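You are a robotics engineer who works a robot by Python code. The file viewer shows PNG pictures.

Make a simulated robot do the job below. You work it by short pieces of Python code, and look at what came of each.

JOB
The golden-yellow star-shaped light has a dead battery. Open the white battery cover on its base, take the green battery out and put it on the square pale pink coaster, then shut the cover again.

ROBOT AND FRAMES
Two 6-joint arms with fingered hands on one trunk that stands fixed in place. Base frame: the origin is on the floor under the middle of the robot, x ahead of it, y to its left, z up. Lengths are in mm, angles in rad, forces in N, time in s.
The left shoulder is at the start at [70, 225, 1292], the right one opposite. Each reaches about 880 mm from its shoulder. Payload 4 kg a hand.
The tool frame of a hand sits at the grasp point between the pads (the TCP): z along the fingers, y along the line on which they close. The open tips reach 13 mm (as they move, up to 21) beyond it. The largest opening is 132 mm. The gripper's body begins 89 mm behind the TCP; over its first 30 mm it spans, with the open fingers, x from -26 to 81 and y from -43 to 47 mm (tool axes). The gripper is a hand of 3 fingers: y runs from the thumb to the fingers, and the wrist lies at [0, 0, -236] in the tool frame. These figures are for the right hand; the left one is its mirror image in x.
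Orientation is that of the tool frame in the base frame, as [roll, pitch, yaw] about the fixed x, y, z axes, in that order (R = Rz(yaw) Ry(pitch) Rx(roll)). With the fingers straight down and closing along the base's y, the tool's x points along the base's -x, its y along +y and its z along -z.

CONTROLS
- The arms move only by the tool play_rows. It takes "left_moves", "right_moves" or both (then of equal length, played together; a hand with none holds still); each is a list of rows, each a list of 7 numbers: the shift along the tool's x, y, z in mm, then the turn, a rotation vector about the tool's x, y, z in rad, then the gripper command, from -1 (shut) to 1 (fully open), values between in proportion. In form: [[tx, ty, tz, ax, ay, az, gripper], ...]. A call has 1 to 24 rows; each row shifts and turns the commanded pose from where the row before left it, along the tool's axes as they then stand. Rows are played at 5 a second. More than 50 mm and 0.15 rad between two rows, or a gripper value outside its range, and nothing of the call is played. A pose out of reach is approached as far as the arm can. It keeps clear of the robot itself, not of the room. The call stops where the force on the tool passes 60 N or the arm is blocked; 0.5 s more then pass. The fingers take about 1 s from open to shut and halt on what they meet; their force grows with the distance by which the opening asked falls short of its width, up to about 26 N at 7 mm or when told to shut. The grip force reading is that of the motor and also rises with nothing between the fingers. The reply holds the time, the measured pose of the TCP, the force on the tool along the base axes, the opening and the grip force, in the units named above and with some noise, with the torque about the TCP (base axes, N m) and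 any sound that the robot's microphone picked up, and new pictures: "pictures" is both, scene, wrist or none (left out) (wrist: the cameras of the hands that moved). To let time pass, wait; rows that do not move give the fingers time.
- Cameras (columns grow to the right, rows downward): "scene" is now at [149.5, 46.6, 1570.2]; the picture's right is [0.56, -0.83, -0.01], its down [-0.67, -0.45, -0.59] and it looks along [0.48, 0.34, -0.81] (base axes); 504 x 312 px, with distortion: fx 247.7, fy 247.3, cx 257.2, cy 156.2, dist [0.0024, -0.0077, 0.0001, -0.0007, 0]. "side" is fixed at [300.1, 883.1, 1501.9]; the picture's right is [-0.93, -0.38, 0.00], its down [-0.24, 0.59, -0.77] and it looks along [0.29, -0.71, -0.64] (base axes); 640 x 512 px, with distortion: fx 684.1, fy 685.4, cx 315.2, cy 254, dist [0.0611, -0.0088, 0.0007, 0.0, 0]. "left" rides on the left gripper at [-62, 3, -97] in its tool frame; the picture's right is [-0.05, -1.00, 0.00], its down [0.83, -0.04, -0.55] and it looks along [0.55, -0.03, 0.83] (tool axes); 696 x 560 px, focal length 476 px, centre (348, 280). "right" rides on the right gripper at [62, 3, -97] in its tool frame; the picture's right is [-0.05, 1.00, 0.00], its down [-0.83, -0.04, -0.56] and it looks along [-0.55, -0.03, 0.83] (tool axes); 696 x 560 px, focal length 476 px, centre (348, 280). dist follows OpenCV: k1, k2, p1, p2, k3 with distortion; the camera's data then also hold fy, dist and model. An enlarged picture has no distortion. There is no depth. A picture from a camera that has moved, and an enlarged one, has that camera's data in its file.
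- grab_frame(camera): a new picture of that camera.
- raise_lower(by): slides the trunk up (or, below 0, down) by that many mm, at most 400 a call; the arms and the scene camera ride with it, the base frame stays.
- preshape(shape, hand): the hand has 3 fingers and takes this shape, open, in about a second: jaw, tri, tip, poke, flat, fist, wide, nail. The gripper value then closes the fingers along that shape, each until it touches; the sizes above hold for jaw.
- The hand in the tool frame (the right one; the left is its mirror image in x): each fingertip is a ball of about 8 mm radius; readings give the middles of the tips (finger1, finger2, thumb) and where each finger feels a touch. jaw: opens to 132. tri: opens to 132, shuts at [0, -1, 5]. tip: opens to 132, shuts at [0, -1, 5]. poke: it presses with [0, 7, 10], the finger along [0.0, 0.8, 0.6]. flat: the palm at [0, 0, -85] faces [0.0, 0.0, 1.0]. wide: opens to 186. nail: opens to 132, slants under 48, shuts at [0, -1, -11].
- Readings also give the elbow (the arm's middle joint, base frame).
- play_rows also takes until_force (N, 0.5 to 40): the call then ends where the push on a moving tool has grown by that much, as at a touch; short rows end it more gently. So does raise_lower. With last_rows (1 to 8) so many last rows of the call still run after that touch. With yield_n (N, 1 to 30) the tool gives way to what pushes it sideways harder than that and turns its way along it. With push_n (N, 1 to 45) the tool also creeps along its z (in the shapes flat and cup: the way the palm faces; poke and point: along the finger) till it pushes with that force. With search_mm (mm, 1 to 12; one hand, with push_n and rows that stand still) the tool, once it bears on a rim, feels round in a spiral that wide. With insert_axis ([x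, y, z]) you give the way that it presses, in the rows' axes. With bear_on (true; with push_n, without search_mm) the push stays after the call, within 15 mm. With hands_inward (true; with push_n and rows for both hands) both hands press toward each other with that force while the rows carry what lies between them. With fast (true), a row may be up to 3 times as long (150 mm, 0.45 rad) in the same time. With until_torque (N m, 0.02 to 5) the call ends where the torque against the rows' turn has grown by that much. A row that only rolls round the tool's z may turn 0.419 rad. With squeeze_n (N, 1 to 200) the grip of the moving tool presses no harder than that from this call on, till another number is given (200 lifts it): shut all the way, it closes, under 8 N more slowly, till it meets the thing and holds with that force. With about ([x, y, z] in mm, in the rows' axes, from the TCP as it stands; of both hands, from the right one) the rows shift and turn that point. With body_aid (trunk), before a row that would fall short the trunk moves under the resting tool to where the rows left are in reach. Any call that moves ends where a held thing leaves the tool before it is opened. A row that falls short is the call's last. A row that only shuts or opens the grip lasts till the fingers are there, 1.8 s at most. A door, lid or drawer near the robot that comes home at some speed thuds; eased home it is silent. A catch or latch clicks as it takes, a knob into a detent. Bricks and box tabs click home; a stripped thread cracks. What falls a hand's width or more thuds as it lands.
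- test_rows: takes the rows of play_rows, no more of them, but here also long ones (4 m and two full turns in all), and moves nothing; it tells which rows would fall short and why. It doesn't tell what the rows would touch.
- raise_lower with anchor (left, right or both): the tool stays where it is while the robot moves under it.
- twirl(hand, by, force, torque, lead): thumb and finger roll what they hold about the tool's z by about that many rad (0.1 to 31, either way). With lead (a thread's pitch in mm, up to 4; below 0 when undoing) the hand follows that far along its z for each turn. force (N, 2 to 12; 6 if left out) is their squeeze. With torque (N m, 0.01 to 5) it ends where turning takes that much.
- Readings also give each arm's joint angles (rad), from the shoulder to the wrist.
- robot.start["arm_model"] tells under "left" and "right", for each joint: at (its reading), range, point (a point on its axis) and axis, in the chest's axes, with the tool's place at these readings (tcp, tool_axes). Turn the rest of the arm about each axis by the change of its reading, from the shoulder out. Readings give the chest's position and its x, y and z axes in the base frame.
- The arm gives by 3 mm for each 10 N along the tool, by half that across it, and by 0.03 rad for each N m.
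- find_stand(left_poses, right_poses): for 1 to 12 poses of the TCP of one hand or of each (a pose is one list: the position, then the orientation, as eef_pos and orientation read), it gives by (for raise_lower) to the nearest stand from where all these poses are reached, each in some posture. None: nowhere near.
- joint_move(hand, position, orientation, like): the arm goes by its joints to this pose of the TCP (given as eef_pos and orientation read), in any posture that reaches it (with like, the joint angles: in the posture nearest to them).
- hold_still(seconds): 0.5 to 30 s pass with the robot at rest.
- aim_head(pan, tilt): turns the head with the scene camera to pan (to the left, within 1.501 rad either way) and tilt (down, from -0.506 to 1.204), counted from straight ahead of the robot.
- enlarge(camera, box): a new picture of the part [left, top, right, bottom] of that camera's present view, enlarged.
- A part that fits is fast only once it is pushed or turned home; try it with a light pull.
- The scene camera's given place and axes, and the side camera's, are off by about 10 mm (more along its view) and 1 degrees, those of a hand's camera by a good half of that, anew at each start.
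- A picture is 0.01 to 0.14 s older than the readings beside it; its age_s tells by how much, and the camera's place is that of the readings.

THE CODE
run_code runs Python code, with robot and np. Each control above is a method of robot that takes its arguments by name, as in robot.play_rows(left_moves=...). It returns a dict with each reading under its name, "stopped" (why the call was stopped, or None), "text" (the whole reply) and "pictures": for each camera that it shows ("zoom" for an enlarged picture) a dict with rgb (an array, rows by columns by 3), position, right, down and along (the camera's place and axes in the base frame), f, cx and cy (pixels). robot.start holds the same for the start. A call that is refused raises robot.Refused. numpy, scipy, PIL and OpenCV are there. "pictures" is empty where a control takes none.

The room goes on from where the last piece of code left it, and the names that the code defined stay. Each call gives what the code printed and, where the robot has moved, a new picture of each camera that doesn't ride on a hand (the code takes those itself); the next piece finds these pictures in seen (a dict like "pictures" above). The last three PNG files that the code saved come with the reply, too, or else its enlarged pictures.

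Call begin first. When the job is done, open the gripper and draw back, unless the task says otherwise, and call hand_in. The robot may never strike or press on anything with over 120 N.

Request:
begin()

```text
The code runs in /workdir/runs/start0.
clock: 0.0
left_eef_pos: [435.1, 443.1, 1105.0]
left_orientation: [3.128, -0.05, 3.134]
left_wrist_force: [-0.5, 0.0, 0.7]
left_moment: [0.0, 0.04, 0.0]
left_width: 132.0
left_finger_force: 0.0
left_shape: jaw
left_fingertips: [[-11.8, 73.8, 4.7], [11.6, 74.1, 5.2], [-0.5, -74.8, 4.3]]
left_joint angles: [2.995, 1.098, 0.0, 1.925, 1.965, 1.304, -1.25]
left_elbow: [124.3, 511.0, 1435.6]
right_eef_pos: [659.6, -225.4, 1112.3]
right_orientation: [-3.14, -0.001, 3.141]
right_wrist_force: [-0.2, 0.2, 0.2]
right_moment: [0.02, 0.01, 0.02]
right_width: 131.8
right_finger_force: 0.0
right_shape: jaw
right_fingertips: [[12.2, 73.8, 5.3], [-12.3, 74.2, 4.7], [-0.6, -74.8, 3.9]]
right_joint angles: [2.271, 0.0, 0.0, 1.166, 0.0, -1.086, -1.571]
right_elbow: [336.0, -225.2, 1476.7]
trunk travel left (down, up): [-825.0, 15.0]
chest position: [24.2, 0.3, 1291.2]
chest axes: [[0.9998, 0.0, -0.0191], [0.0, 1.0, 0.0], [0.0191, 0.0, 0.9998]]
head pan, tilt: [0.595, 0.927]
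at 0 s; pictures: scene, side
```

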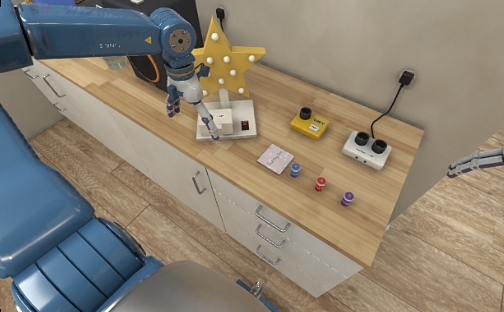

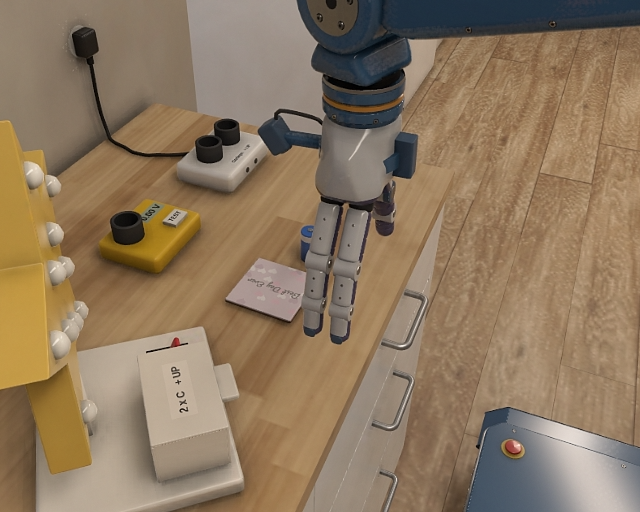

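```python
import numpy as np, cv2
from PIL import Image
print(robot.start.keys())
for k,p in robot.start['pictures'].items():
    print(k,{a:b for a,b in p.items() if a!='rgb'})
print(robot.start['arm_model'])
r=robot.enlarge(camera='scene',box=[170,70,310,190]); print(r['text'])
Image.fromarray(r['pictures']['zoom']['rgb']).save('a.png')
r=robot.enlarge(camera='side',box=[60,300,300,512]); print(r['text'])
Image.fromarray(r['pictures']['zoom']['rgb']).save('b.png')
r=robot.grab_frame(camera='left'); print(r['text'])
Image.fromarray(r['pictures']['left']['rgb']).save('c.png')
```

```text
dict_keys(['stopped', 'text', 'clock', 'left_eef_pos', 'left_orientation', 'left_wrist_force', 'left_moment', 'left_width', 'left_finger_force', 'left_shape', 'left_fingertips', 'left_joint angles', 'left_elbow', 'right_eef_pos', 'right_orientation', 'right_wrist_force', 'right_moment', 'right_width', 'right_finger_force', 'right_shape', 'right_fingertips', 'right_joint angles', 'right_elbow', 'trunk travel left (down, up)', 'chest position', 'chest axes', 'head pan, tilt', 'pictures', 'arm_model'])
scene {'position': array([ 149.5,   46.6, 1570.2]), 'right': array([ 0.5602, -0.8283, -0.0107]), 'down': array([-0.6734, -0.4478, -0.5883]), 'along': array([ 0.4825,  0.3368, -0.8086]), 'f': 247.7, 'cx': 257.2, 'cy': 156.2, 'fy': 247.3, 'dist': array([ 0.0024, -0.0077,  0.0001, -0.0007,  0.    ]), 'model': 'radial', 'age_s': 0.047}
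right {'position': array([ 597.3, -222.2, 1209.5]), 'right': array([0.051 , 0.9987, 0.0011]), 'down': array([ 0.8306, -0.043 ,  0.5552]), 'along': array([ 0.5545, -0.0274, -0.8318]), 'f': 475.5, 'cx': 348.0, 'cy': 280.0, 'age_s': 0.05}
left {'position': array([ 502.6,  444.9, 1200.9]), 'right': array([ 0.0426, -0.999 , -0.0156]), 'down': array([-0.8036, -0.0436,  0.5936]), 'along': array([-0.5936, -0.0127, -0.8046]), 'f': 475.5, 'cx': 348.0, 'cy': 280.0, 'age_s': 0.045}
side {'position': array([ 300.1,  883.1, 1501.9]), 'right': array([-0.9261, -0.3772,  0.    ]), 'down': array([-0.2401,  0.5896, -0.7712]), 'along': array([ 0.2909, -0.7142, -0.6366]), 'f': 684.1, 'cx': 315.2, 'cy': 254.0, 'fy': 685.4, 'dist': array([ 0.0611, -0.0088,  0.0007,  0.    ,  0.    ]), 'model': 'radial', 'age_s': 0.041}
{'left': {'at': [2.99411, 1.09781, 0.0, 1.92475, 1.96594, 1.30463, -1.24966], 'range': [[-1.15192, 2.96706], [-0.40143, 2.56563], [0.0, 0.0], [0.03491, 2.51327], [-2.86234, 2.86234], [-2.00713, 2.00713], [-3.00197, 3.00197]], 'point': [[45.2, 155.0, 1.3], [45.2, 225.0, 1.3], [50.9, 311.1, 45.0], [93.8, 512.1, 143.2], [198.2, 505.8, 126.5], [394.7, 439.2, 66.8], [394.1, 440.0, 11.8]], 'axis': [[0.0, -1.0, 0.0], [-0.9918, 0.0, 0.128], [0.0, 0.0, 0.0], [-0.1139, 0.4555, -0.8829], [-0.9101, 0.3086, 0.2766], [0.3239, 0.946, 0.0103], [0.01, -0.0143, 0.9998]], 'slides': [False, False, False, False, False, False, False], 'tcp': [392.3, 442.6, -169.5], 'tool_axes': [[-0.9999, 0.0085, 0.0101], [0.0086, 0.9999, 0.0142], [-0.01, 0.0143, -0.9998]]}, 'right': {'at': [2.27102, 0.0, 0.0, 1.16553, 0.00035, -1.08629, -1.57149], 'range': [[-1.15192, 2.96706], [-0.40143, 2.56563], [0.0, 0.0], [0.03491, 2.51327], [-2.86234, 2.86234], [-2.00713, 2.00713], [-3.00197, 3.00197]], 'point': [[45.2, -155.0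, 1.3], [45.2, -225.0, 1.3], [118.0, -225.0, 65.1], [307.6, -225.0, 191.3], [412.2, -225.1, 174.6], [607.0, -225.1, 81.5], [609.1, -225.0, 26.5]], 'axis': [[0.0, -1.0, 0.0], [0.659, 0.0, -0.7522], [0.0, 0.0, 0.0], [0.0001, 1.0, 0.0001], [0.9022, 0.0, -0.4314], [-0.0002, -1.0, -0.0004], [0.0384, 0.0004, -0.9993]], 'slides': [False, False, False, False, False, False, False], 'tcp': [616.0, -225.0, -154.7], 'tool_axes': [[-0.9993, -0.0004, -0.0384], [-0.0004, 1.0, 0.0004], [0.0384, 0.0004, -0.9993]]}}
2.60 times; it has an f, cx and cy of its own
2.44 times; it has an f, cx and cy of its own
taken
at 0 s; pictures: a.png, b.png, c.png
```

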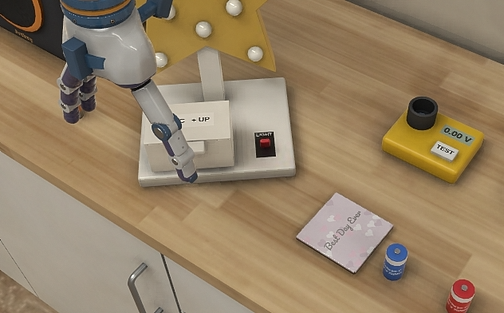

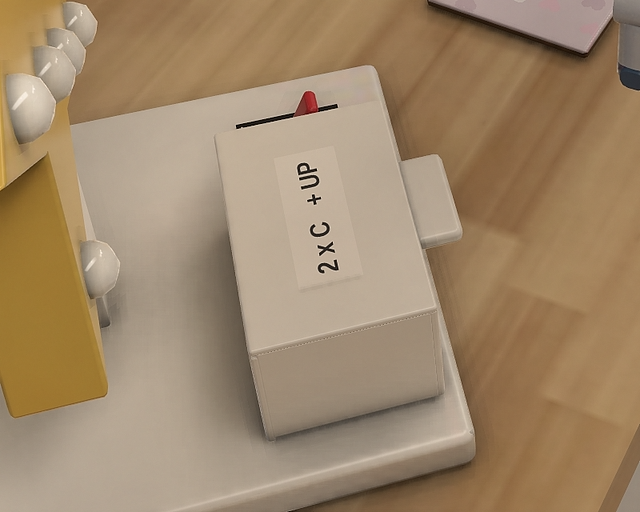

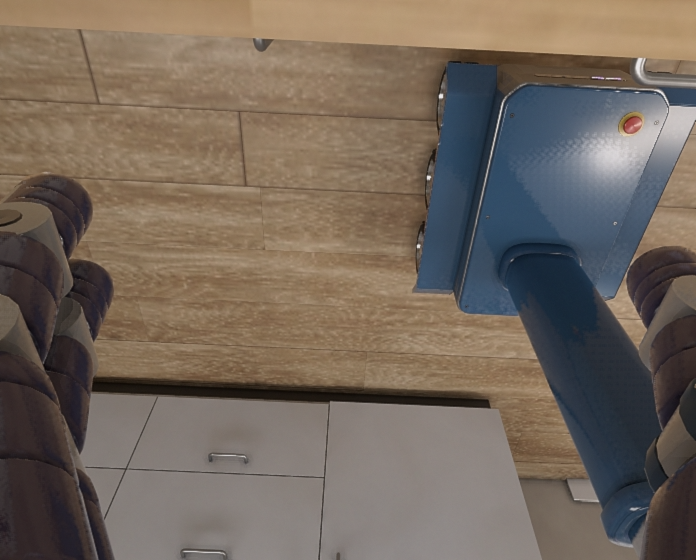

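```python
from scipy.spatial.transform import Rotation as Rot
def ray(p,u,v):
    f=p['f']; fy=p.get('fy',f)
    x=(u-p['cx'])/f; y=(v-p['cy'])/fy
    if 'dist' in p and p['dist'] is not None and np.any(p['dist']):
        K=np.array([[f,0,p['cx']],[0,fy,p['cy']],[0,0,1.]])
        q=cv2.undistortPoints(np.array([[[u,v]]],float),K,np.array(p['dist'],float))[0,0]
        x,y=q
    d=np.array(p['along'])+x*np.array(p['right'])+y*np.array(p['down'])
    return np.array(p['position'],float),d/np.linalg.norm(d)
def onz(p,u,v,z):
    o,d=ray(p,u,v); return o+d*(z-o[2])/d[2]
def tri(*obs):
    A=np.zeros((3,3));b=np.zeros(3);rs=[]
    for p,u,v in obs:
        o,d=ray(p,u,v);M=np.eye(3)-np.outer(d,d);A+=M;b+=M@o;rs.append((o,M))
    X=np.linalg.solve(A,b)
    return X,[round(float(np.linalg.norm(M@(X-o))),1) for o,M in rs]
def proj(p,X):
    d=np.array(X,float)-p['position']
    z=d@p['along'];x=d@p['right']/z;y=d@p['down']/z
    if 'dist' in p and p['dist'] is not None:
        k1,k2,p1,p2,k3=p['dist'];r2=x*x+y*y;s=1+k1*r2+k2*r2*r2+k3*r2**3
        x,y=x*s+2*p1*x*y+p2*(r2+2*x*x),y*s+p1*(r2+2*y*y)+2*p2*x*y
    return np.array([p['cx']+p['f']*x,p['cy']+p.get('fy',p['f'])*y])
np.set_printoptions(precision=2,suppress=True)
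def save(p,name,scale=1):
    im=Image.fromarray(p['rgb'])
    if scale!=1: im=im.resize((int(im.width*scale),int(im.height*scale)),Image.LANCZOS)
    im.save(name)
sc0=robot.start['pictures']['scene']; sd0=robot.start['pictures']['side']
zs=robot.enlarge(camera='scene',box=[170,70,310,190])['pictures']['zoom']
zd=robot.enlarge(camera='side',box=[60,300,300,512])['pictures']['zoom']
print({a:b for a,b in zs.items() if a!='rgb'})
print({a:b for a,b in zd.items() if a!='rgb'})
# coaster corners
print('coaster', tri((zs,338,193),(sd0,259,258)), tri((zs,296,238),(sd0,226,299)), tri((zs,356,273),(sd0,291,321)))
print('base corners top', tri((zs,296,167),(zd,374,67)), tri((zs,139,178),(zd,473,440)))
print('switch', tri((zs,265,141),(zd,309,96)))
print('cover top right back', tri((zs,229,101),(zd,216,134)),'right front',tri((zs,232,140),(zd,383,101)))
print('table corner',tri((sc0,423,130),(sd0,158,104)),tri((sc0,368,267),(sd0,452,168)))
save(zs,'a.png',2)
```

```text
{'position': array([ 149.5,   46.6, 1570.2]), 'right': array([ 0.56, -0.83, -0.01]), 'down': array([-0.67, -0.45, -0.59]), 'along': array([ 0.48,  0.34, -0.81]), 'f': 644.5, 'cx': 296.6, 'cy': 224.5, 'age_s': 0.047}
{'position': array([ 300.1,  883.1, 1501.9]), 'right': array([-0.93, -0.38,  0.  ]), 'down': array([-0.24,  0.59, -0.77]), 'along': array([ 0.29, -0.71, -0.64]), 'f': 1670.6, 'cx': 647.3, 'cy': -111.1, 'age_s': 0.041}
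coaster (array([607.92, 294.71, 940.14]), [10.9, 10.9]) (array([603.09, 334.48, 875.47]), [50.1, 50.1]) (array([591.05, 251.26, 799.86]), [4.7, 4.7])
base corners top (array([645.13, 386.75, 891.82]), [7.6, 7.6]) (array([505.79, 555.7 , 891.38]), [5.3, 5.3])
switch (array([646.08, 437.65, 917.44]), [10.4, 10.4])
cover top right back (array([650.22, 500.78, 955.18]), [8.9, 8.9]) right front (array([595.07, 453.63, 952.3 ]), [8.4, 8.4])
table corner (array([1024.31, -113.46,  875.56]), [11.0, 11.0]) (array([ 443.47, -107.67,  875.38]), [14.6, 14.6])
at 0 s; pictures: a.png
```

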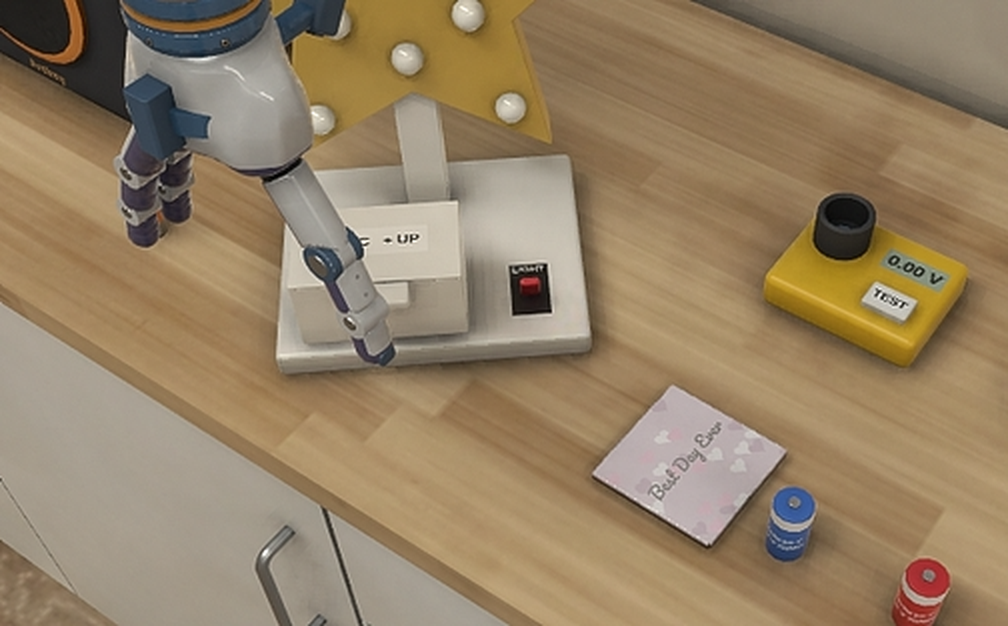

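```python
def R_of(o): return Rot.from_euler('xyz',o).as_matrix()
def eul(R): return Rot.from_matrix(R).as_euler('xyz')
S={'last':robot.start}
def upd(r):
    S['last']=r; return r
def pose(hand='left',r=None):
    r=r or S['last']; return np.array(r[hand+'_eef_pos'],float),R_of(r[hand+'_orientation'])
def rows_to(p0,R0,p1,R1,g,step=40,astep=0.13,n=None):
    rv=Rot.from_matrix(R0.T@R1).as_rotvec()
    if n is None: n=int(max(1,np.ceil(np.linalg.norm(p1-p0)/step),np.ceil(np.linalg.norm(rv)/astep)))
    rows=[];R=R0.copy()
    for i in range(n):
        d=R.T@((p1-p0)/n)
        rows.append([*map(float,d),*map(float,rv/n),float(g)])
        R=R@Rot.from_rotvec(rv/n).as_matrix()
    return rows
def Rdown(yaw,tilt=0):
    # tool z down, tool x at heading yaw; tilt>0 leans fingers toward +tool x
    return Rot.from_euler('z',yaw).as_matrix()@np.diag([1,-1,-1.])@Rot.from_euler('y',tilt).as_matrix()
p0,R0=pose()
print(robot.test_rows(left_moves=[[0,0,0,0,0,2.44,1]])['text'])
print(robot.test_rows(left_moves=[[0,0,0,0,0,-3.84,1]])['text'])
print('star top', onz(sc0,214,18,1170), 'right tip',tri((sc0,267,50),(sd0,10,122)))
print(Rdown(0.69,0.3))
r=robot.enlarge(camera='scene',box=[150,0,290,130]); save(r['pictures']['zoom'],'a.png',1.5)
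```

```text
left hand would fall short: row 1 (row 1: joint 6 at its end (1 is at the shoulder); short by 2.0 mm and 0.75 rad; another posture of the arm reaches the last pose; with body_aid the robot looks for a place from which the rows are in reach)
left fingertips at the last pose, as now bent (base frame): [[471.0, 378.0, 1099.0], [490.0, 394.0, 1099.0], [386.0, 501.0, 1106.0]]
every row is in reach
left fingertips at the last pose, as now bent (base frame): [[471.0, 378.0, 1099.0], [490.0, 394.0, 1099.0], [386.0, 501.0, 1106.0]]
star top [ 786.9   658.91 1170.  ] right tip (array([ 787.95,  437.75, 1152.07]), [24.0, 24.0])
[[ 0.74  0.64  0.23]
 [ 0.61 -0.77  0.19]
 [ 0.3   0.   -0.96]]
at 0 s; pictures: scene, side, a.png
```

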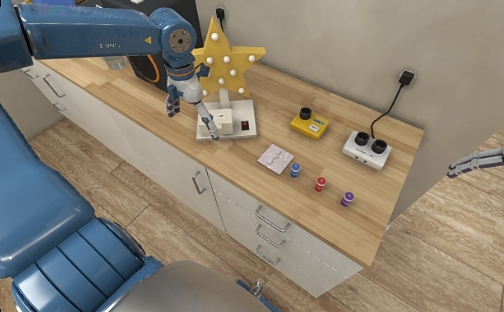

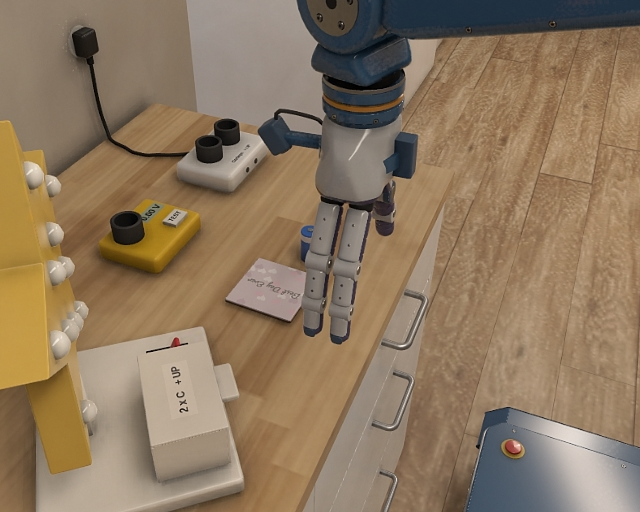

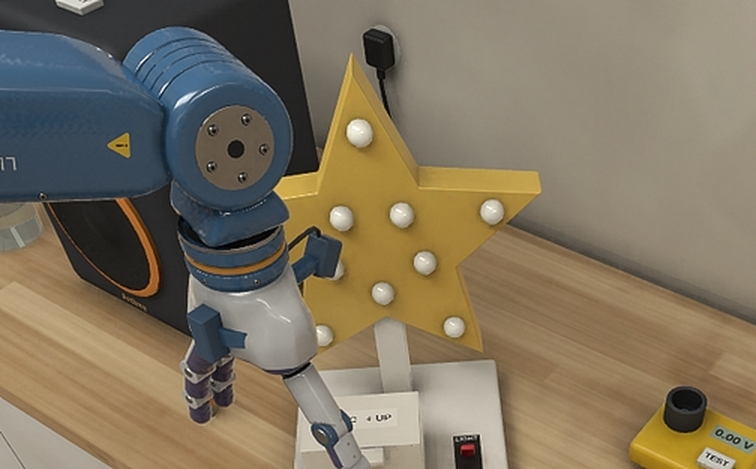

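```python
def brief(r,hand='left'):
    print('t',r['clock'],'stopped',r['stopped'],'pos',r[hand+'_eef_pos'],'ori',r[hand+'_orientation'],'F',r[hand+'_wrist_force'],'M',r[hand+'_moment'],'w',r[hand+'_width'],'gf',r[hand+'_finger_force'],'q',r[hand+'_joint angles'])
G={'g':1.0}
def move(p1,R1=None,g=None,step=40,astep=0.13,n=None,hold=0,**kw):
    p0,R0=pose()
    if R1 is None: R1=R0
    if g is None: g=G['g']
    G['g']=g
    rows=rows_to(p0,R0,np.array(p1,float),R1,g,step,astep,n)+[[0,0,0,0,0,0,float(g)]]*hold
    for i in range(0,len(rows),24):
        r=upd(robot.play_rows(left_moves=rows[i:i+24],**kw))
        if r['stopped']: break
    brief(r); return r
r=upd(robot.play_rows(left_moves=[[0,0,0,0,0,-3.84/12,1]]*12,pictures='wrist'))
print(r['text'])
L1=r['pictures']['left']; save(L1,'a.png',1.5)
```

```text
clock: 3.5
left_eef_pos: [433.6, 442.4, 1106.5]
left_orientation: [-3.095, 0.03, 0.688]
left_wrist_force: [0.3, -0.6, 0.6]
left_moment: [0.01, -0.01, -0.01]
left_width: 132.0
left_finger_force: 0.1
left_shape: jaw
left_fingertips: [[-11.8, 73.8, 4.7], [11.6, 74.1, 5.2], [-0.5, -74.8, 4.3]]
left_joint angles: [2.995, 1.098, 0.0, 1.927, 1.963, 1.307, 2.59]
left_elbow: [120.7, 510.1, 1433.5]
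right_eef_pos: [659.9, -225.5, 1112.6]
right_orientation: [-3.14, -0.002, 3.141]
right_wrist_force: [-0.3, 0.0, -0.1]
right_moment: [0.01, -0.01, 0.01]
right_width: 131.8
right_finger_force: 0.1
right_shape: jaw
right_fingertips: [[12.2, 73.8, 5.3], [-12.3, 74.2, 4.7], [-0.6, -74.8, 3.9]]
right_joint angles: [2.267, 0.0, 0.0, 1.157, 0.0, -1.093, -1.571]
right_elbow: [338.7, -226.7, 1479.3]
left joints allow a turn about the tool's z of: [5.411, -0.349]
trunk travel left (down, up): [-825.0, 15.0]
chest position: [23.7, 0.3, 1291.2]
chest axes: [[0.9998, 0.0, -0.0192], [0.0, 1.0, 0.0], [0.0192, 0.0, 0.9998]]
head pan, tilt: [0.595, 0.927]
at 4 s; pictures: scene, side, a.png
```

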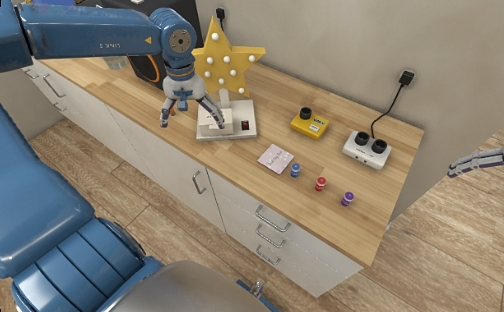

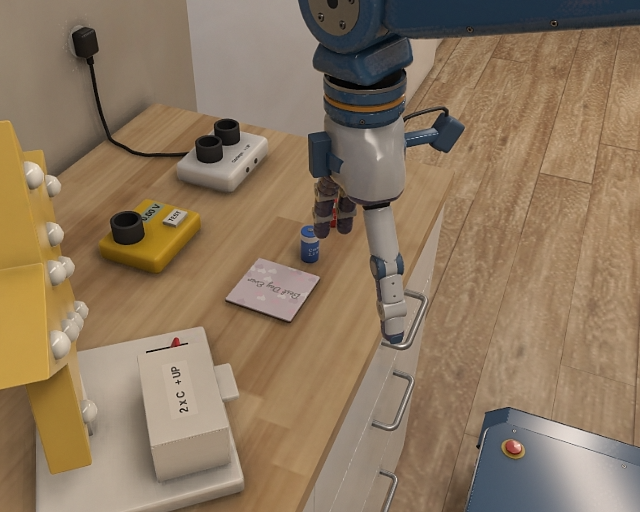

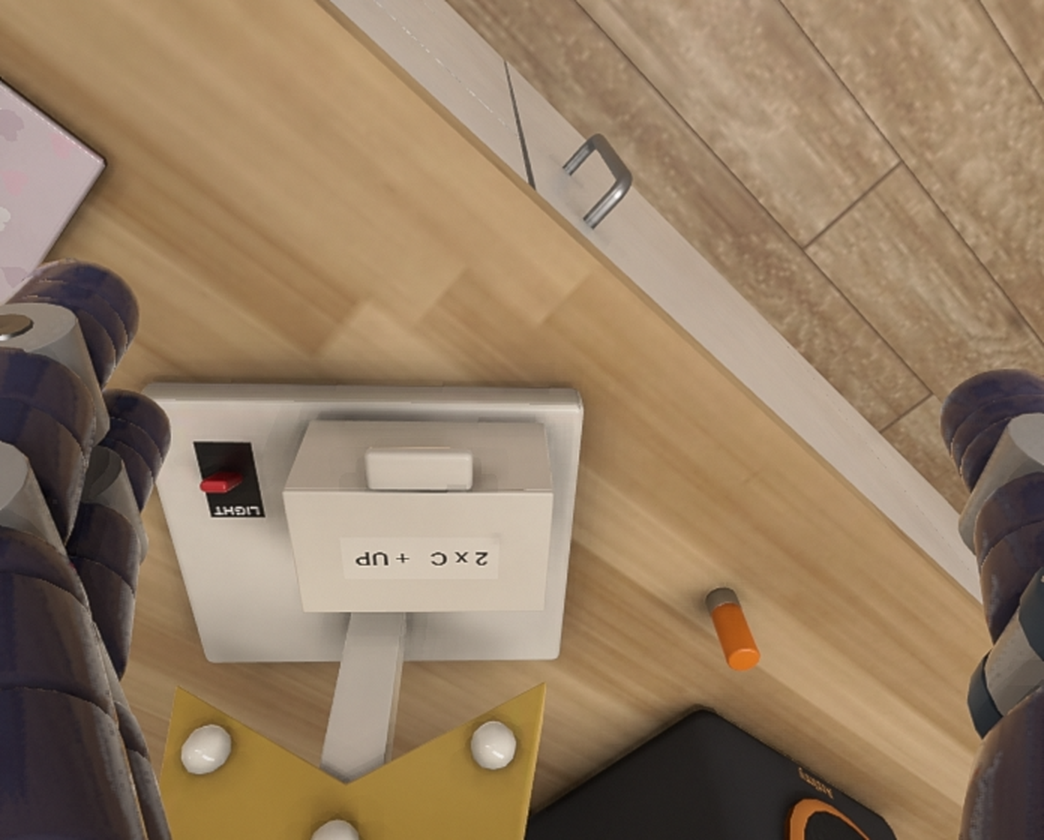

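```python
def cam(): return robot.grab_frame(camera='left')['pictures']['left']
def zoom(c,box): return robot.enlarge(camera=c,box=box)['pictures']['zoom']
L1=cam()
Z1=zoom('left',[120,240,400,460]); save(Z1,'a.png',1.5)
move([500,340,1080],Rdown(0.69),hold=2)
L2=cam(); save(L2,'b.png',1.5)
```

```text
t 5.2 stopped None pos [499.1, 341.0, 1080.7] ori [3.132, 0.0, 0.688] F [0.0, -0.3, 0.3] M [0.02, 0.03, 0.0] w 132.0 gf 0.0 q [2.658, 0.496, 0.0, 1.901, 2.52, 0.778, 2.471]
at 5 s; pictures: scene, side, a.png, b.png
```

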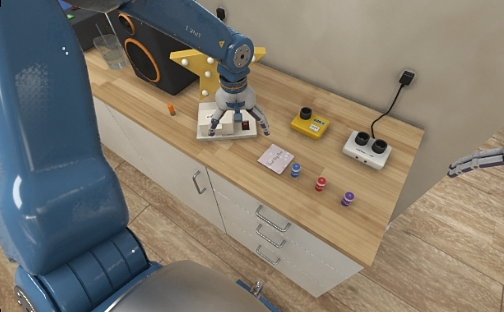

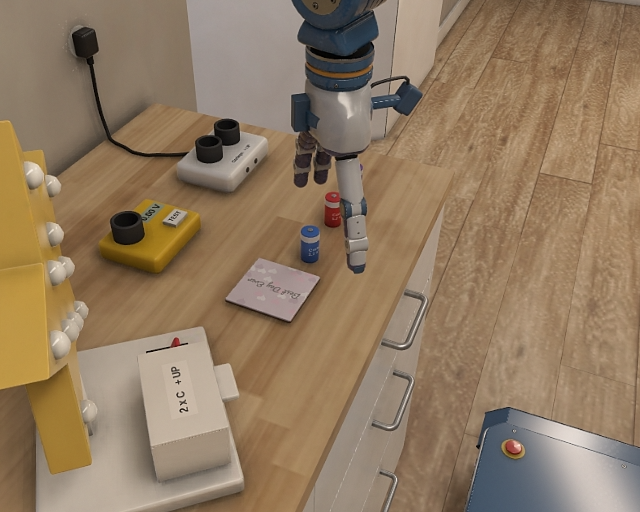

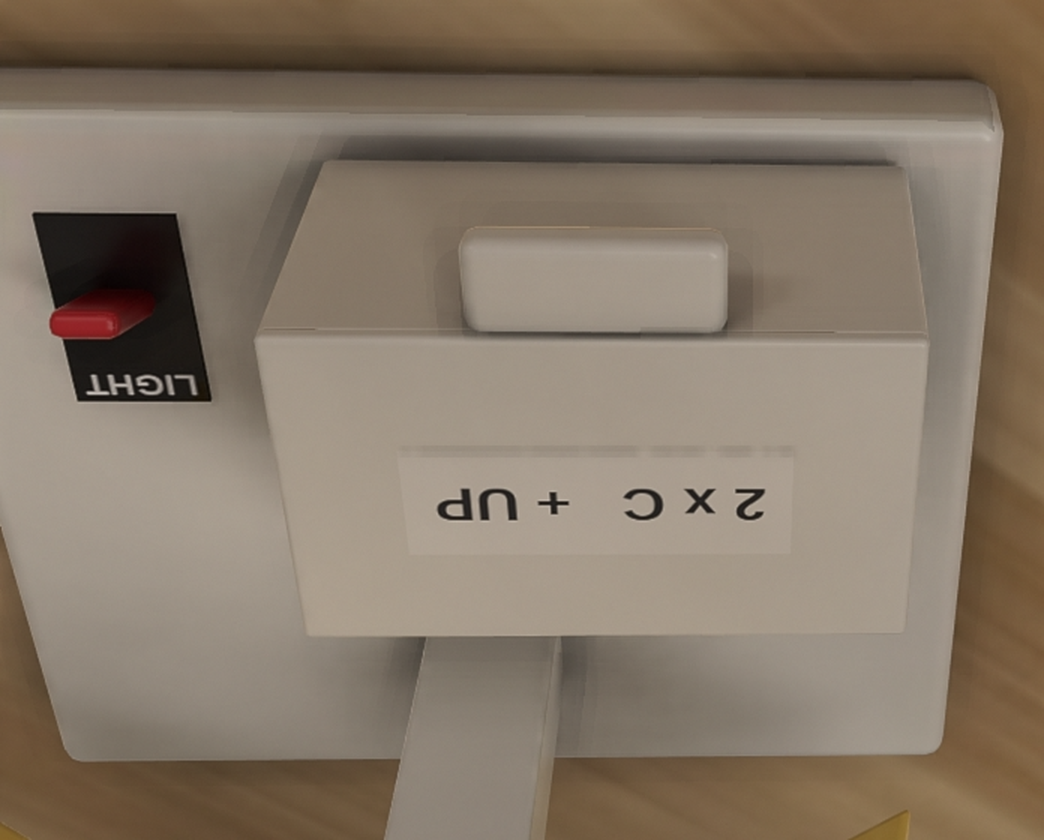

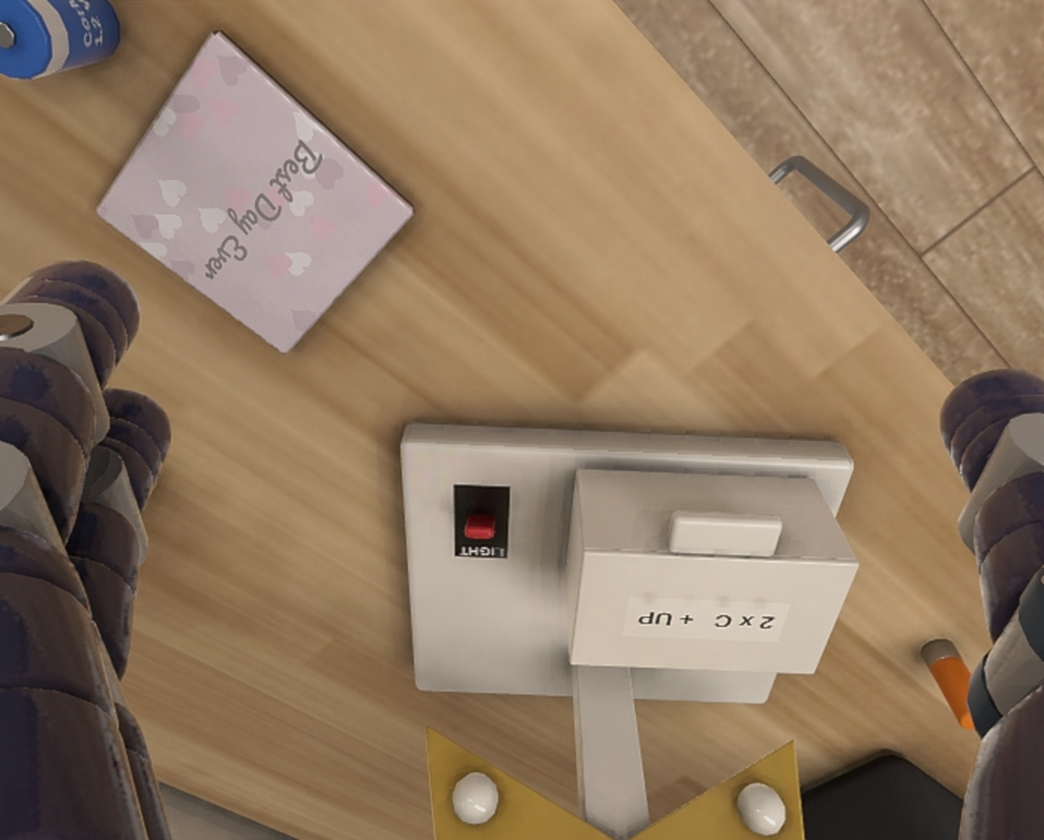

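```python
def z1(u,v): return (Z1,u/1.5,v/1.5)
def l1(u,v): return (L1,u/1.5,v/1.5)
def l2(u,v): return (L2,u/1.5,v/1.5)
P={}
for n,a,b in [('top FR',z1(256,339),l2(583,553)),('top FL',z1(928,343),l2(859,565)),('top BR',z1(307,635),l2(571,664)),('top BL',z1(904,632),l2(816,673)),
  ('bot FR',z1(325,160),l2(577,470)),('bot FL',z1(905,166),l2(812,478)),
  ('sw FR',z1(33,213),l2(454,485)),('sw FL',z1(177,214),l2(510,487)),('sw BL',z1(212,401),l2(508,558)),('sw top',z1(83,325),l2(479,531)),
  ('tab top FR',z1(464,245),l2(672,520)),('tab top FL',z1(725,245),l2(781,523)),('tab top BR',z1(470,331),l2(671,553)),
  ('star R leg',l1(177,686),l2(427,727)),('star L leg',l1(545,683),l2(793,740)),('bulb R',l1(206,749),l2(475,798)),('base BR',l1(207,661),l2(417,689)),('base BL',l1(558,658),l2(768,703)),('coaster',l1(105,162),l2(413,211)),('orange bottom',l1(721,598),l2(937,650))]:
    X,e=tri(a,b);P[n]=X;print(n,X,e)
for u,v in [(216,33),(413,211),(285,351),(97,211)]: print(onz(*l2(u,v),P['coaster'][2]))
```

```text
top FR [592.77 459.29 963.04] [0.2, 0.2]
top FL [518.24 546.2  965.34] [0.2, 0.2]
top BR [645.78 504.35 964.85] [0.1, 0.1]
top BL [570.4  589.33 967.83] [0.2, 0.2]
bot FR [591.84 459.17 907.47] [0.3, 0.3]
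bot FL [519.12 547.68 905.5 ] [0.1, 0.1]
sw FR [641.1  422.84 905.03] [0.1, 0.1]
sw FL [624.08 444.64 903.68] [0.1, 0.1]
sw BL [659.75 475.15 905.57] [0.1, 0.1]
sw top [642.29 441.38 924.12] [0.4, 0.4]
tab top FR [557.61 476.1  958.34] [0.4, 0.4]
tab top FL [528.04 508.71 959.94] [0.2, 0.2]
tab top BR [567.63 485.53 963.68] [0.1, 0.1]
star R leg [729.45 484.79 966.  ] [0.3, 0.3]
star L leg [610.5  628.03 966.19] [0.1, 0.1]
bulb R [ 710.11  503.26 1002.82] [0.2, 0.2]
base BR [782.48 509.06 904.38] [0.1, 0.1]
base BL [640.04 672.89 908.47] [0.1, 0.1]
coaster [553.77 326.73 884.33] [0.0, 0.0]
orange bottom [550.18 734.16 887.35] [0.3, 0.3]
[550.51 233.26 884.33]
[553.8  326.74 884.33]
[647.03 322.82 884.33]
[643.45 229.11 884.33]
at 5 s; pictures: none, as the robot has not moved
```

```python
zd2=zoom('side',[125,400,255,504]); save(zd2,'a.png',1.5)
zd3=zoom('side',[130,325,260,429]); save(zd3,'b.png',1.5)
yawL=0.709
b=np.array([np.cos(yawL),np.sin(yawL),0]); rr=np.array([np.sin(yawL),-np.cos(yawL),0]); up=np.array([0,0,1.])
O=np.array([555.5,502.7,0])
def W(bb,r_,z): return O+bb*b+r_*rr+z*up
def Lc(X): d=np.array(X)-O; return np.array([d@b,d@rr,d[2]])
for n in P: print(n,Lc(P[n]))
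p0,R0=pose()
for yw in [1.7,2.0]:
  rows=rows_to(p0,R0,W(20,190,1030),Rdown(yw,0.3),1,n=1)
  print(robot.test_rows(left_moves=rows)['text'])
```

```text
top FR [  0.02  57.22 963.04]
top FL [  0.04 -57.28 965.34]
top BR [ 69.59  57.53 964.85]
top BL [ 67.71 -56.05 967.83]
bot FR [ -0.76  56.7  907.47]
bot FL [  1.68 -57.83 905.5 ]
sw FR [ 12.98 116.34 905.03]
sw FL [ 14.25  88.72 903.68]
sw BL [ 61.19  88.78 905.57]
sw top [ 25.95 103.05 924.12]
tab top FR [-15.71  21.57 958.34]
tab top FL [-16.93 -22.44 959.94]
tab top BR [ -1.97  20.93 963.68]
star R leg [120.37 126.85 966.  ]
star L leg [123.35 -59.32 966.19]
bulb R [ 117.72  100.24 1002.82]
base BR [176.43 142.95 904.38]
base BL [174.97 -74.13 908.47]
coaster [-115.89  132.44  884.33]
orange bottom [ 146.66 -179.15  887.35]
left hand would fall short: row 1 (row 1: joint 6 at its end (1 is at the shoulder); short by 58.0 mm and 0.314 rad; another posture of the arm reaches the last pose; with body_aid the robot looks for a place from which the rows are in reach)
left fingertips at the last pose, as now bent (base frame): [[771.0, 372.0, 1024.0], [768.0, 395.0, 1031.0], [621.0, 363.0, 1028.0]]
left hand would fall short: row 1 (row 1: joint 6 at its end (1 is at the shoulder); short by 91.0 mm and 0.628 rad; no clear posture reaches the last pose from here; it does with the tool turned by [0.209, -0.454, -0.157] rad about the base axes; with body_aid the robot looks for a place from which the rows are in reach)
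left fingertips at the last pose, as now bent (base frame): [[767.0, 394.0, 1024.0], [758.0, 415.0, 1031.0], [627.0, 342.0, 1028.0]]
at 5 s; pictures: scene, side, a.png, b.png
```

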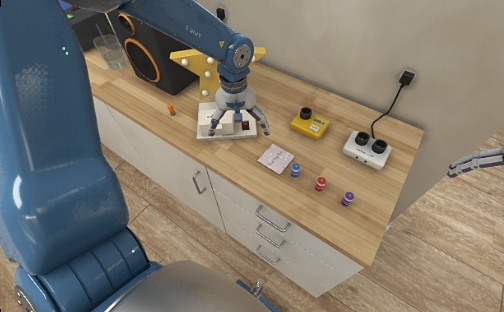

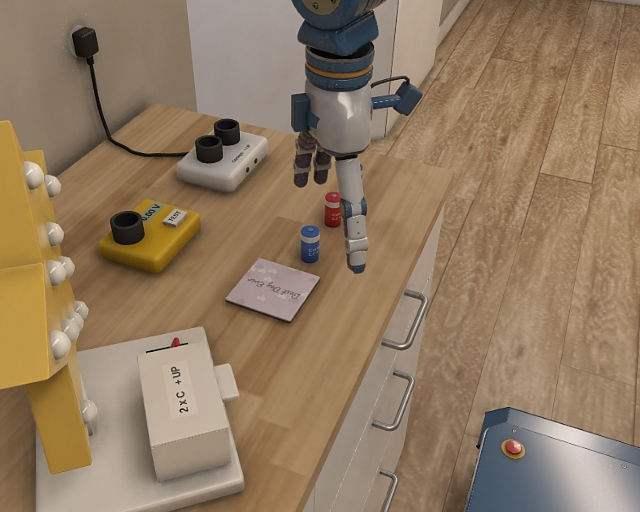

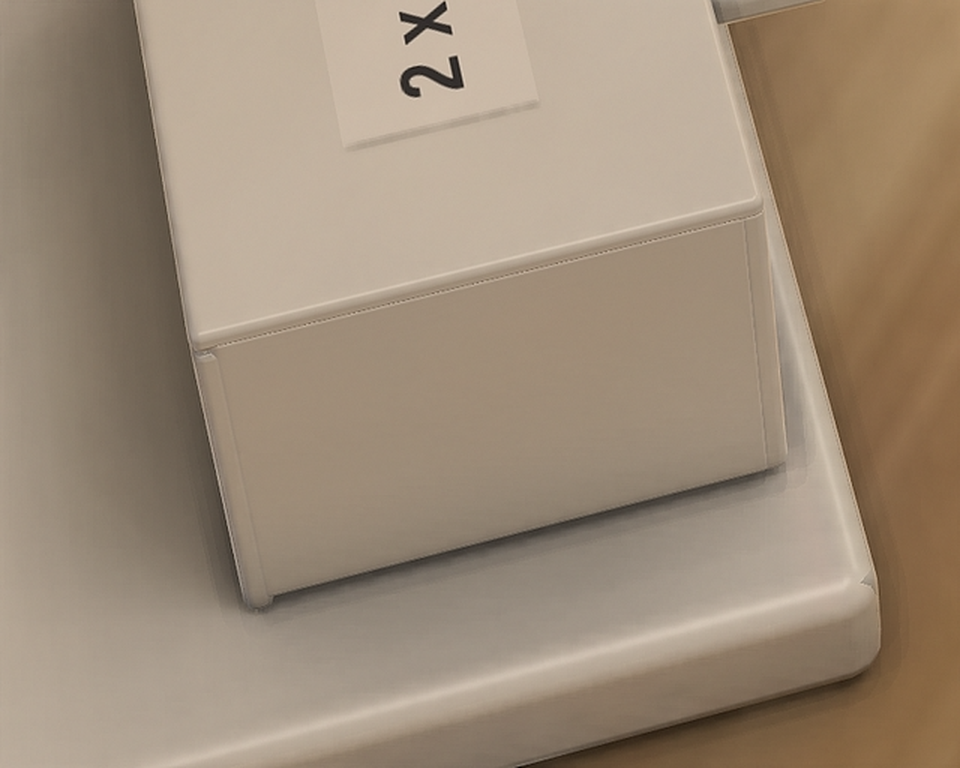

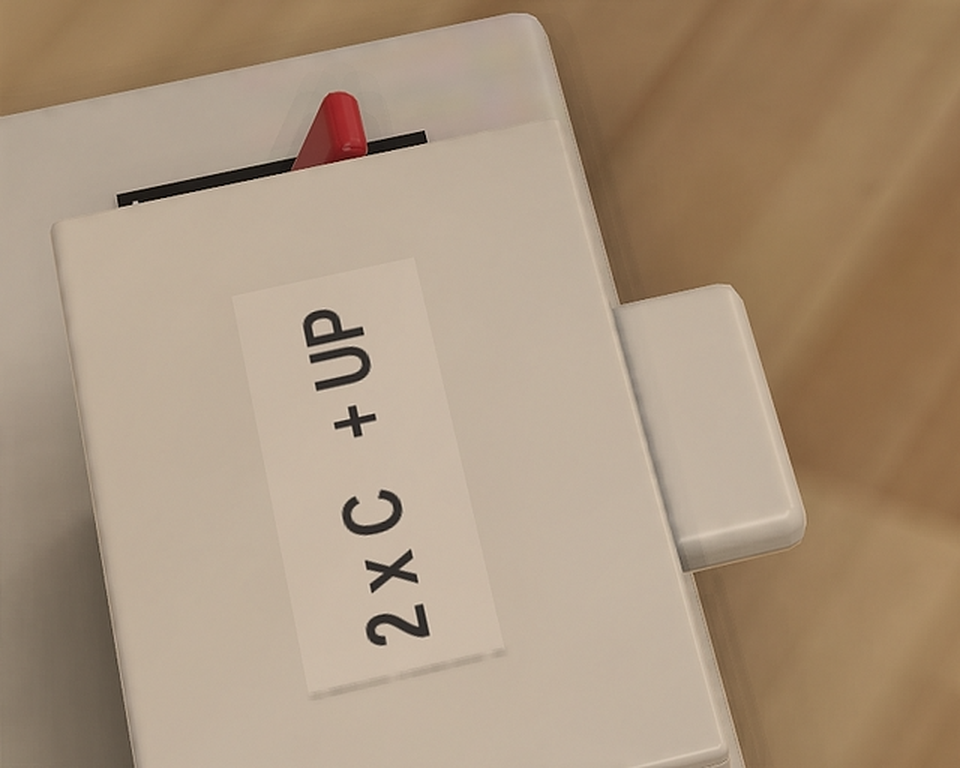

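```python
from scipy.optimize import least_squares
AM=robot.start['arm_model']['left']
JI=[0,1,3,4,5,6]
def fk(q,chest=None,pts=False):
    r=S['last']; cp=np.array(r['chest position'],float) if chest is None else np.array(chest,float); CA=np.array(r['chest axes']).T
    R=np.eye(3);t=np.zeros(3);out=[]
    for i in range(7):
        pt=np.array(AM['point'][i]); out.append(cp+CA@(R@pt+t))
        a=np.array(AM['axis'][i])
        if not a.any(): continue
        Ri=Rot.from_rotvec(a/np.linalg.norm(a)*(q[i]-AM['at'][i])).as_matrix()
        t=t+R@(pt-Ri@pt); R=R@Ri
    p=cp+CA@(R@np.array(AM['tcp'])+t); Rt=CA@R@np.array(AM['tool_axes']).T
    return (p,Rt,out) if pts else (p,Rt)
print(fk(S['last']['left_joint angles']),pose())
lo=np.array([AM['range'][i][0] for i in JI]);hi=np.array([AM['range'][i][1] for i in JI])
def full(x): q=np.zeros(7);q[JI]=x;return q
def ik(p,R,q0,chest=None,bounded=True):
    def f(x):
        pp,RR=fk(full(x),chest); return np.r_[pp-p,200*Rot.from_matrix(R.T@RR).as_rotvec()]
    x0=np.clip(np.array(q0)[JI],lo+1e-3,hi-1e-3)
    s=least_squares(f,x0,bounds=(lo,hi)) if bounded else least_squares(f,x0)
    return full(s.x),np.linalg.norm(s.fun)
def allik(p,R,chest=None,n=25):
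    sols=[];rng=np.random.default_rng(0)
    for i in range(n):
        q,e=ik(p,R,full(rng.uniform(lo,hi)),chest)
        if e<1 and not any(np.abs(q-s).max()<0.05 for s in sols): sols.append(q)
    return sols
def Rb(tilt,camup=False,yaw=None):
    R=Rdown(yawL if yaw is None else yaw,tilt)
    return R@np.diag([-1,-1,1.]) if camup else R
for dz in [0,-200]:
  ch=np.array(S['last']['chest position'])+[0,0,dz]
  for cu in [False,True]:
    for pt,tl in [(W(-10,0,945),1.05),(W(100,0,1045),0.8)]:
        print(dz,cu,tl,[(q.round(2).tolist(),fk(q,ch,True)[2][3].round().tolist()) for q in allik(pt,Rb(tl,cu),ch,14)])
```

```text
(array([ 478.5 ,  341.14, 1090.21]), array([[ 0.77,  0.63,  0.03],
       [ 0.63, -0.77, -0.01],
       [ 0.02,  0.02, -1.  ]])) (array([ 499.1,  341. , 1080.7]), array([[ 0.77,  0.63,  0.01],
       [ 0.63, -0.77, -0.01],
       [-0.  ,  0.01, -1.  ]]))
0 False 1.05 [([1.99, 0.6, 0.0, 1.91, 0.28, 1.09, -1.83], [326.0, 406.0, 1371.0]), ([1.99, 0.59, 0.0, 1.91, -2.86, -1.09, 1.31], [326.0, 406.0, 1372.0])]
0 False 0.8 [([2.29, 0.71, 0.0, 1.55, 0.99, 0.48, -2.75], [274.0, 435.0, 1430.0]), ([2.29, 0.71, 0.0, 1.55, -2.15, -0.48, 0.39], [274.0, 435.0, 1430.0])]
0 True 1.05 [([1.99, 0.6, 0.0, 1.91, 0.28, 1.09, 1.31], [326.0, 406.0, 1371.0]), ([1.99, 0.59, 0.0, 1.91, -2.86, -1.09, -1.83], [326.0, 406.0, 1372.0])]
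0 True 0.8 [([2.29, 0.71, 0.0, 1.55, 0.99, 0.48, 0.39], [274.0, 435.0, 1430.0]), ([2.29, 0.71, 0.0, 1.55, -2.15, -0.48, -2.75], [274.0, 435.0, 1430.0])]
-200 False 1.05 [([2.75, 0.96, 0.0, 2.17, 0.59, 1.09, -2.62], [168.0, 489.0, 1251.0]), ([2.75, 0.96, 0.0, 2.17, -2.55, -1.09, 0.52], [168.0, 489.0, 1251.0])]
-200 False 0.8 [([2.72, 0.68, 0.0, 1.52, -1.47, -0.67, -0.39], [200.0, 428.0, 1307.0]), ([2.72, 0.68, 0.0, 1.52, 1.67, 0.67, 2.75], [201.0, 428.0, 1307.0])]
-200 True 1.05 [([2.75, 0.96, 0.0, 2.17, 0.59, 1.09, 0.52], [168.0, 489.0, 1251.0]), ([2.75, 0.96, 0.0, 2.17, -2.55, -1.09, -2.62], [168.0, 489.0, 1251.0])]
-200 True 0.8 [([2.72, 0.68, 0.0, 1.52, -1.47, -0.67, 2.75], [200.0, 428.0, 1307.0]), ([2.72, 0.68, 0.0, 1.52, 1.67, 0.67, -0.39], [201.0, 428.0, 1307.0])]
at 5 s; pictures: none, as the robot has not moved
```

```python
p0,R0=pose()
r=upd(robot.play_rows(left_moves=[[0,0,0,0,0,np.pi/10,1]]*10)); brief(r)
p0,R0=pose()
tgt=W(-90,0,1010); Rt=Rb(1.1,True)
rows=rows_to(p0,R0,tgt,Rt,1,n=12)
print(robot.test_rows(left_moves=rows)['text'])
Rc=Rot.from_euler('y',0.02).as_matrix()
def ikb(p,R,q0,chest=None): return ik(Rc.T@p,Rc.T@R,q0,chest)
q=np.array(S['last']['left_joint angles']);p=p0.copy();R=R0.copy()
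for row in rows:
    p=p+R@np.array(row[:3]);R=R@Rot.from_rotvec(row[3:6]).as_matrix()
    q,e=ikb(p,R,q);print(q.round(2),round(e,1))
```

```text
t 7.6 stopped None pos [500.5, 340.1, 1081.0] ori [-3.136, 0.004, -2.453] F [0.2, -0.3, -0.7] M [0.03, 0.01, 0.01] w 132.0 gf 0.1 q [2.655, 0.489, 0.0, 1.899, 2.524, 0.777, -0.67]
every row is in reach
left fingertips at the last pose, as now bent (base frame): [[446.0, 507.0, 1018.0], [438.0, 500.0, 997.0], [539.0, 390.0, 1009.0]]
[ 2.69  0.52  0.    1.98  2.33  0.7  -0.5 ] 0.0
[ 2.71  0.55  0.    2.05  2.1   0.65 -0.3 ] 0.0
[ 2.72  0.58  0.    2.12  1.83  0.63 -0.07] 0.0
[2.72 0.62 0.   2.18 1.56 0.65 0.16] 0.0
[2.7  0.66 0.   2.24 1.3  0.71 0.37] 0.0
[2.68 0.71 0.   2.29 1.07 0.79 0.55] 0.0
[2.64 0.75 0.   2.33 0.88 0.89 0.69] 0.0
[2.58 0.78 0.   2.36 0.71 1.   0.81] 0.0
[2.51 0.8  0.   2.38 0.56 1.11 0.91] 0.0
[2.42 0.81 0.   2.39 0.42 1.23 1.  ] 0.0
[2.32 0.79 0.   2.38 0.31 1.34 1.09] 0.0
[2.22 0.76 0.   2.36 0.23 1.46 1.19] 0.0
at 8 s; pictures: scene, side
```

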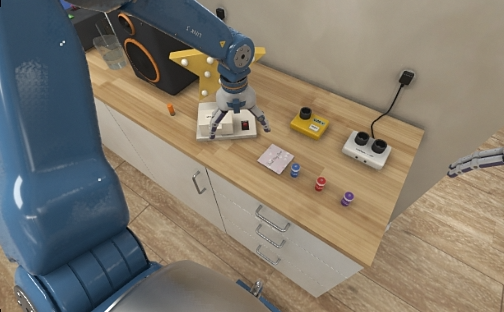

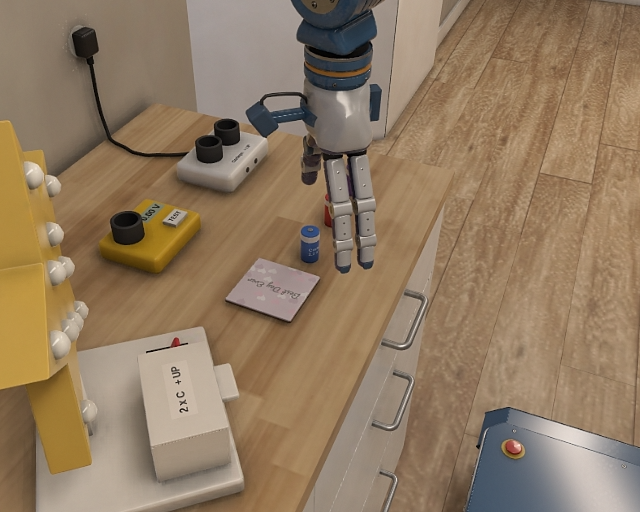

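```python
move(W(-90,0,1010),Rb(1.1,True),n=14,hold=2)
L3=cam(); save(L3,'a.png',1.5)
r=upd(robot.preshape(shape='tip',hand='left')); print(r['left_fingertips'],r['left_width'])
r=upd(robot.play_rows(left_moves=[[0,0,0,0,0,0,-0.5]]*3)); print(r['left_fingertips'],r['left_width']); G['g']=-0.5
L4=cam(); save(L4,'b.png',1.5)
save(zoom('side',[230,220,550,476]),'c.png',1.5)
```

```text
t 11.8 stopped None pos [487.0, 445.6, 1009.9] ori [-3.136, 1.107, -2.418] F [0.3, -0.4, 0.8] M [0.02, -0.01, 0.02] w 132.0 gf 0.1 q [2.206, 0.735, 0.0, 2.349, 0.246, 1.461, 1.218]
[[-11.8, 73.8, 4.7], [11.6, 74.1, 5.2], [-0.5, -74.8, 4.3]] 132.0
[[-12.4, 24.1, 4.8], [11.1, 24.1, 5.0], [0.1, -24.7, 4.3]] 33.3
at 15 s; pictures: scene, side, a.png, b.png, c.png
```

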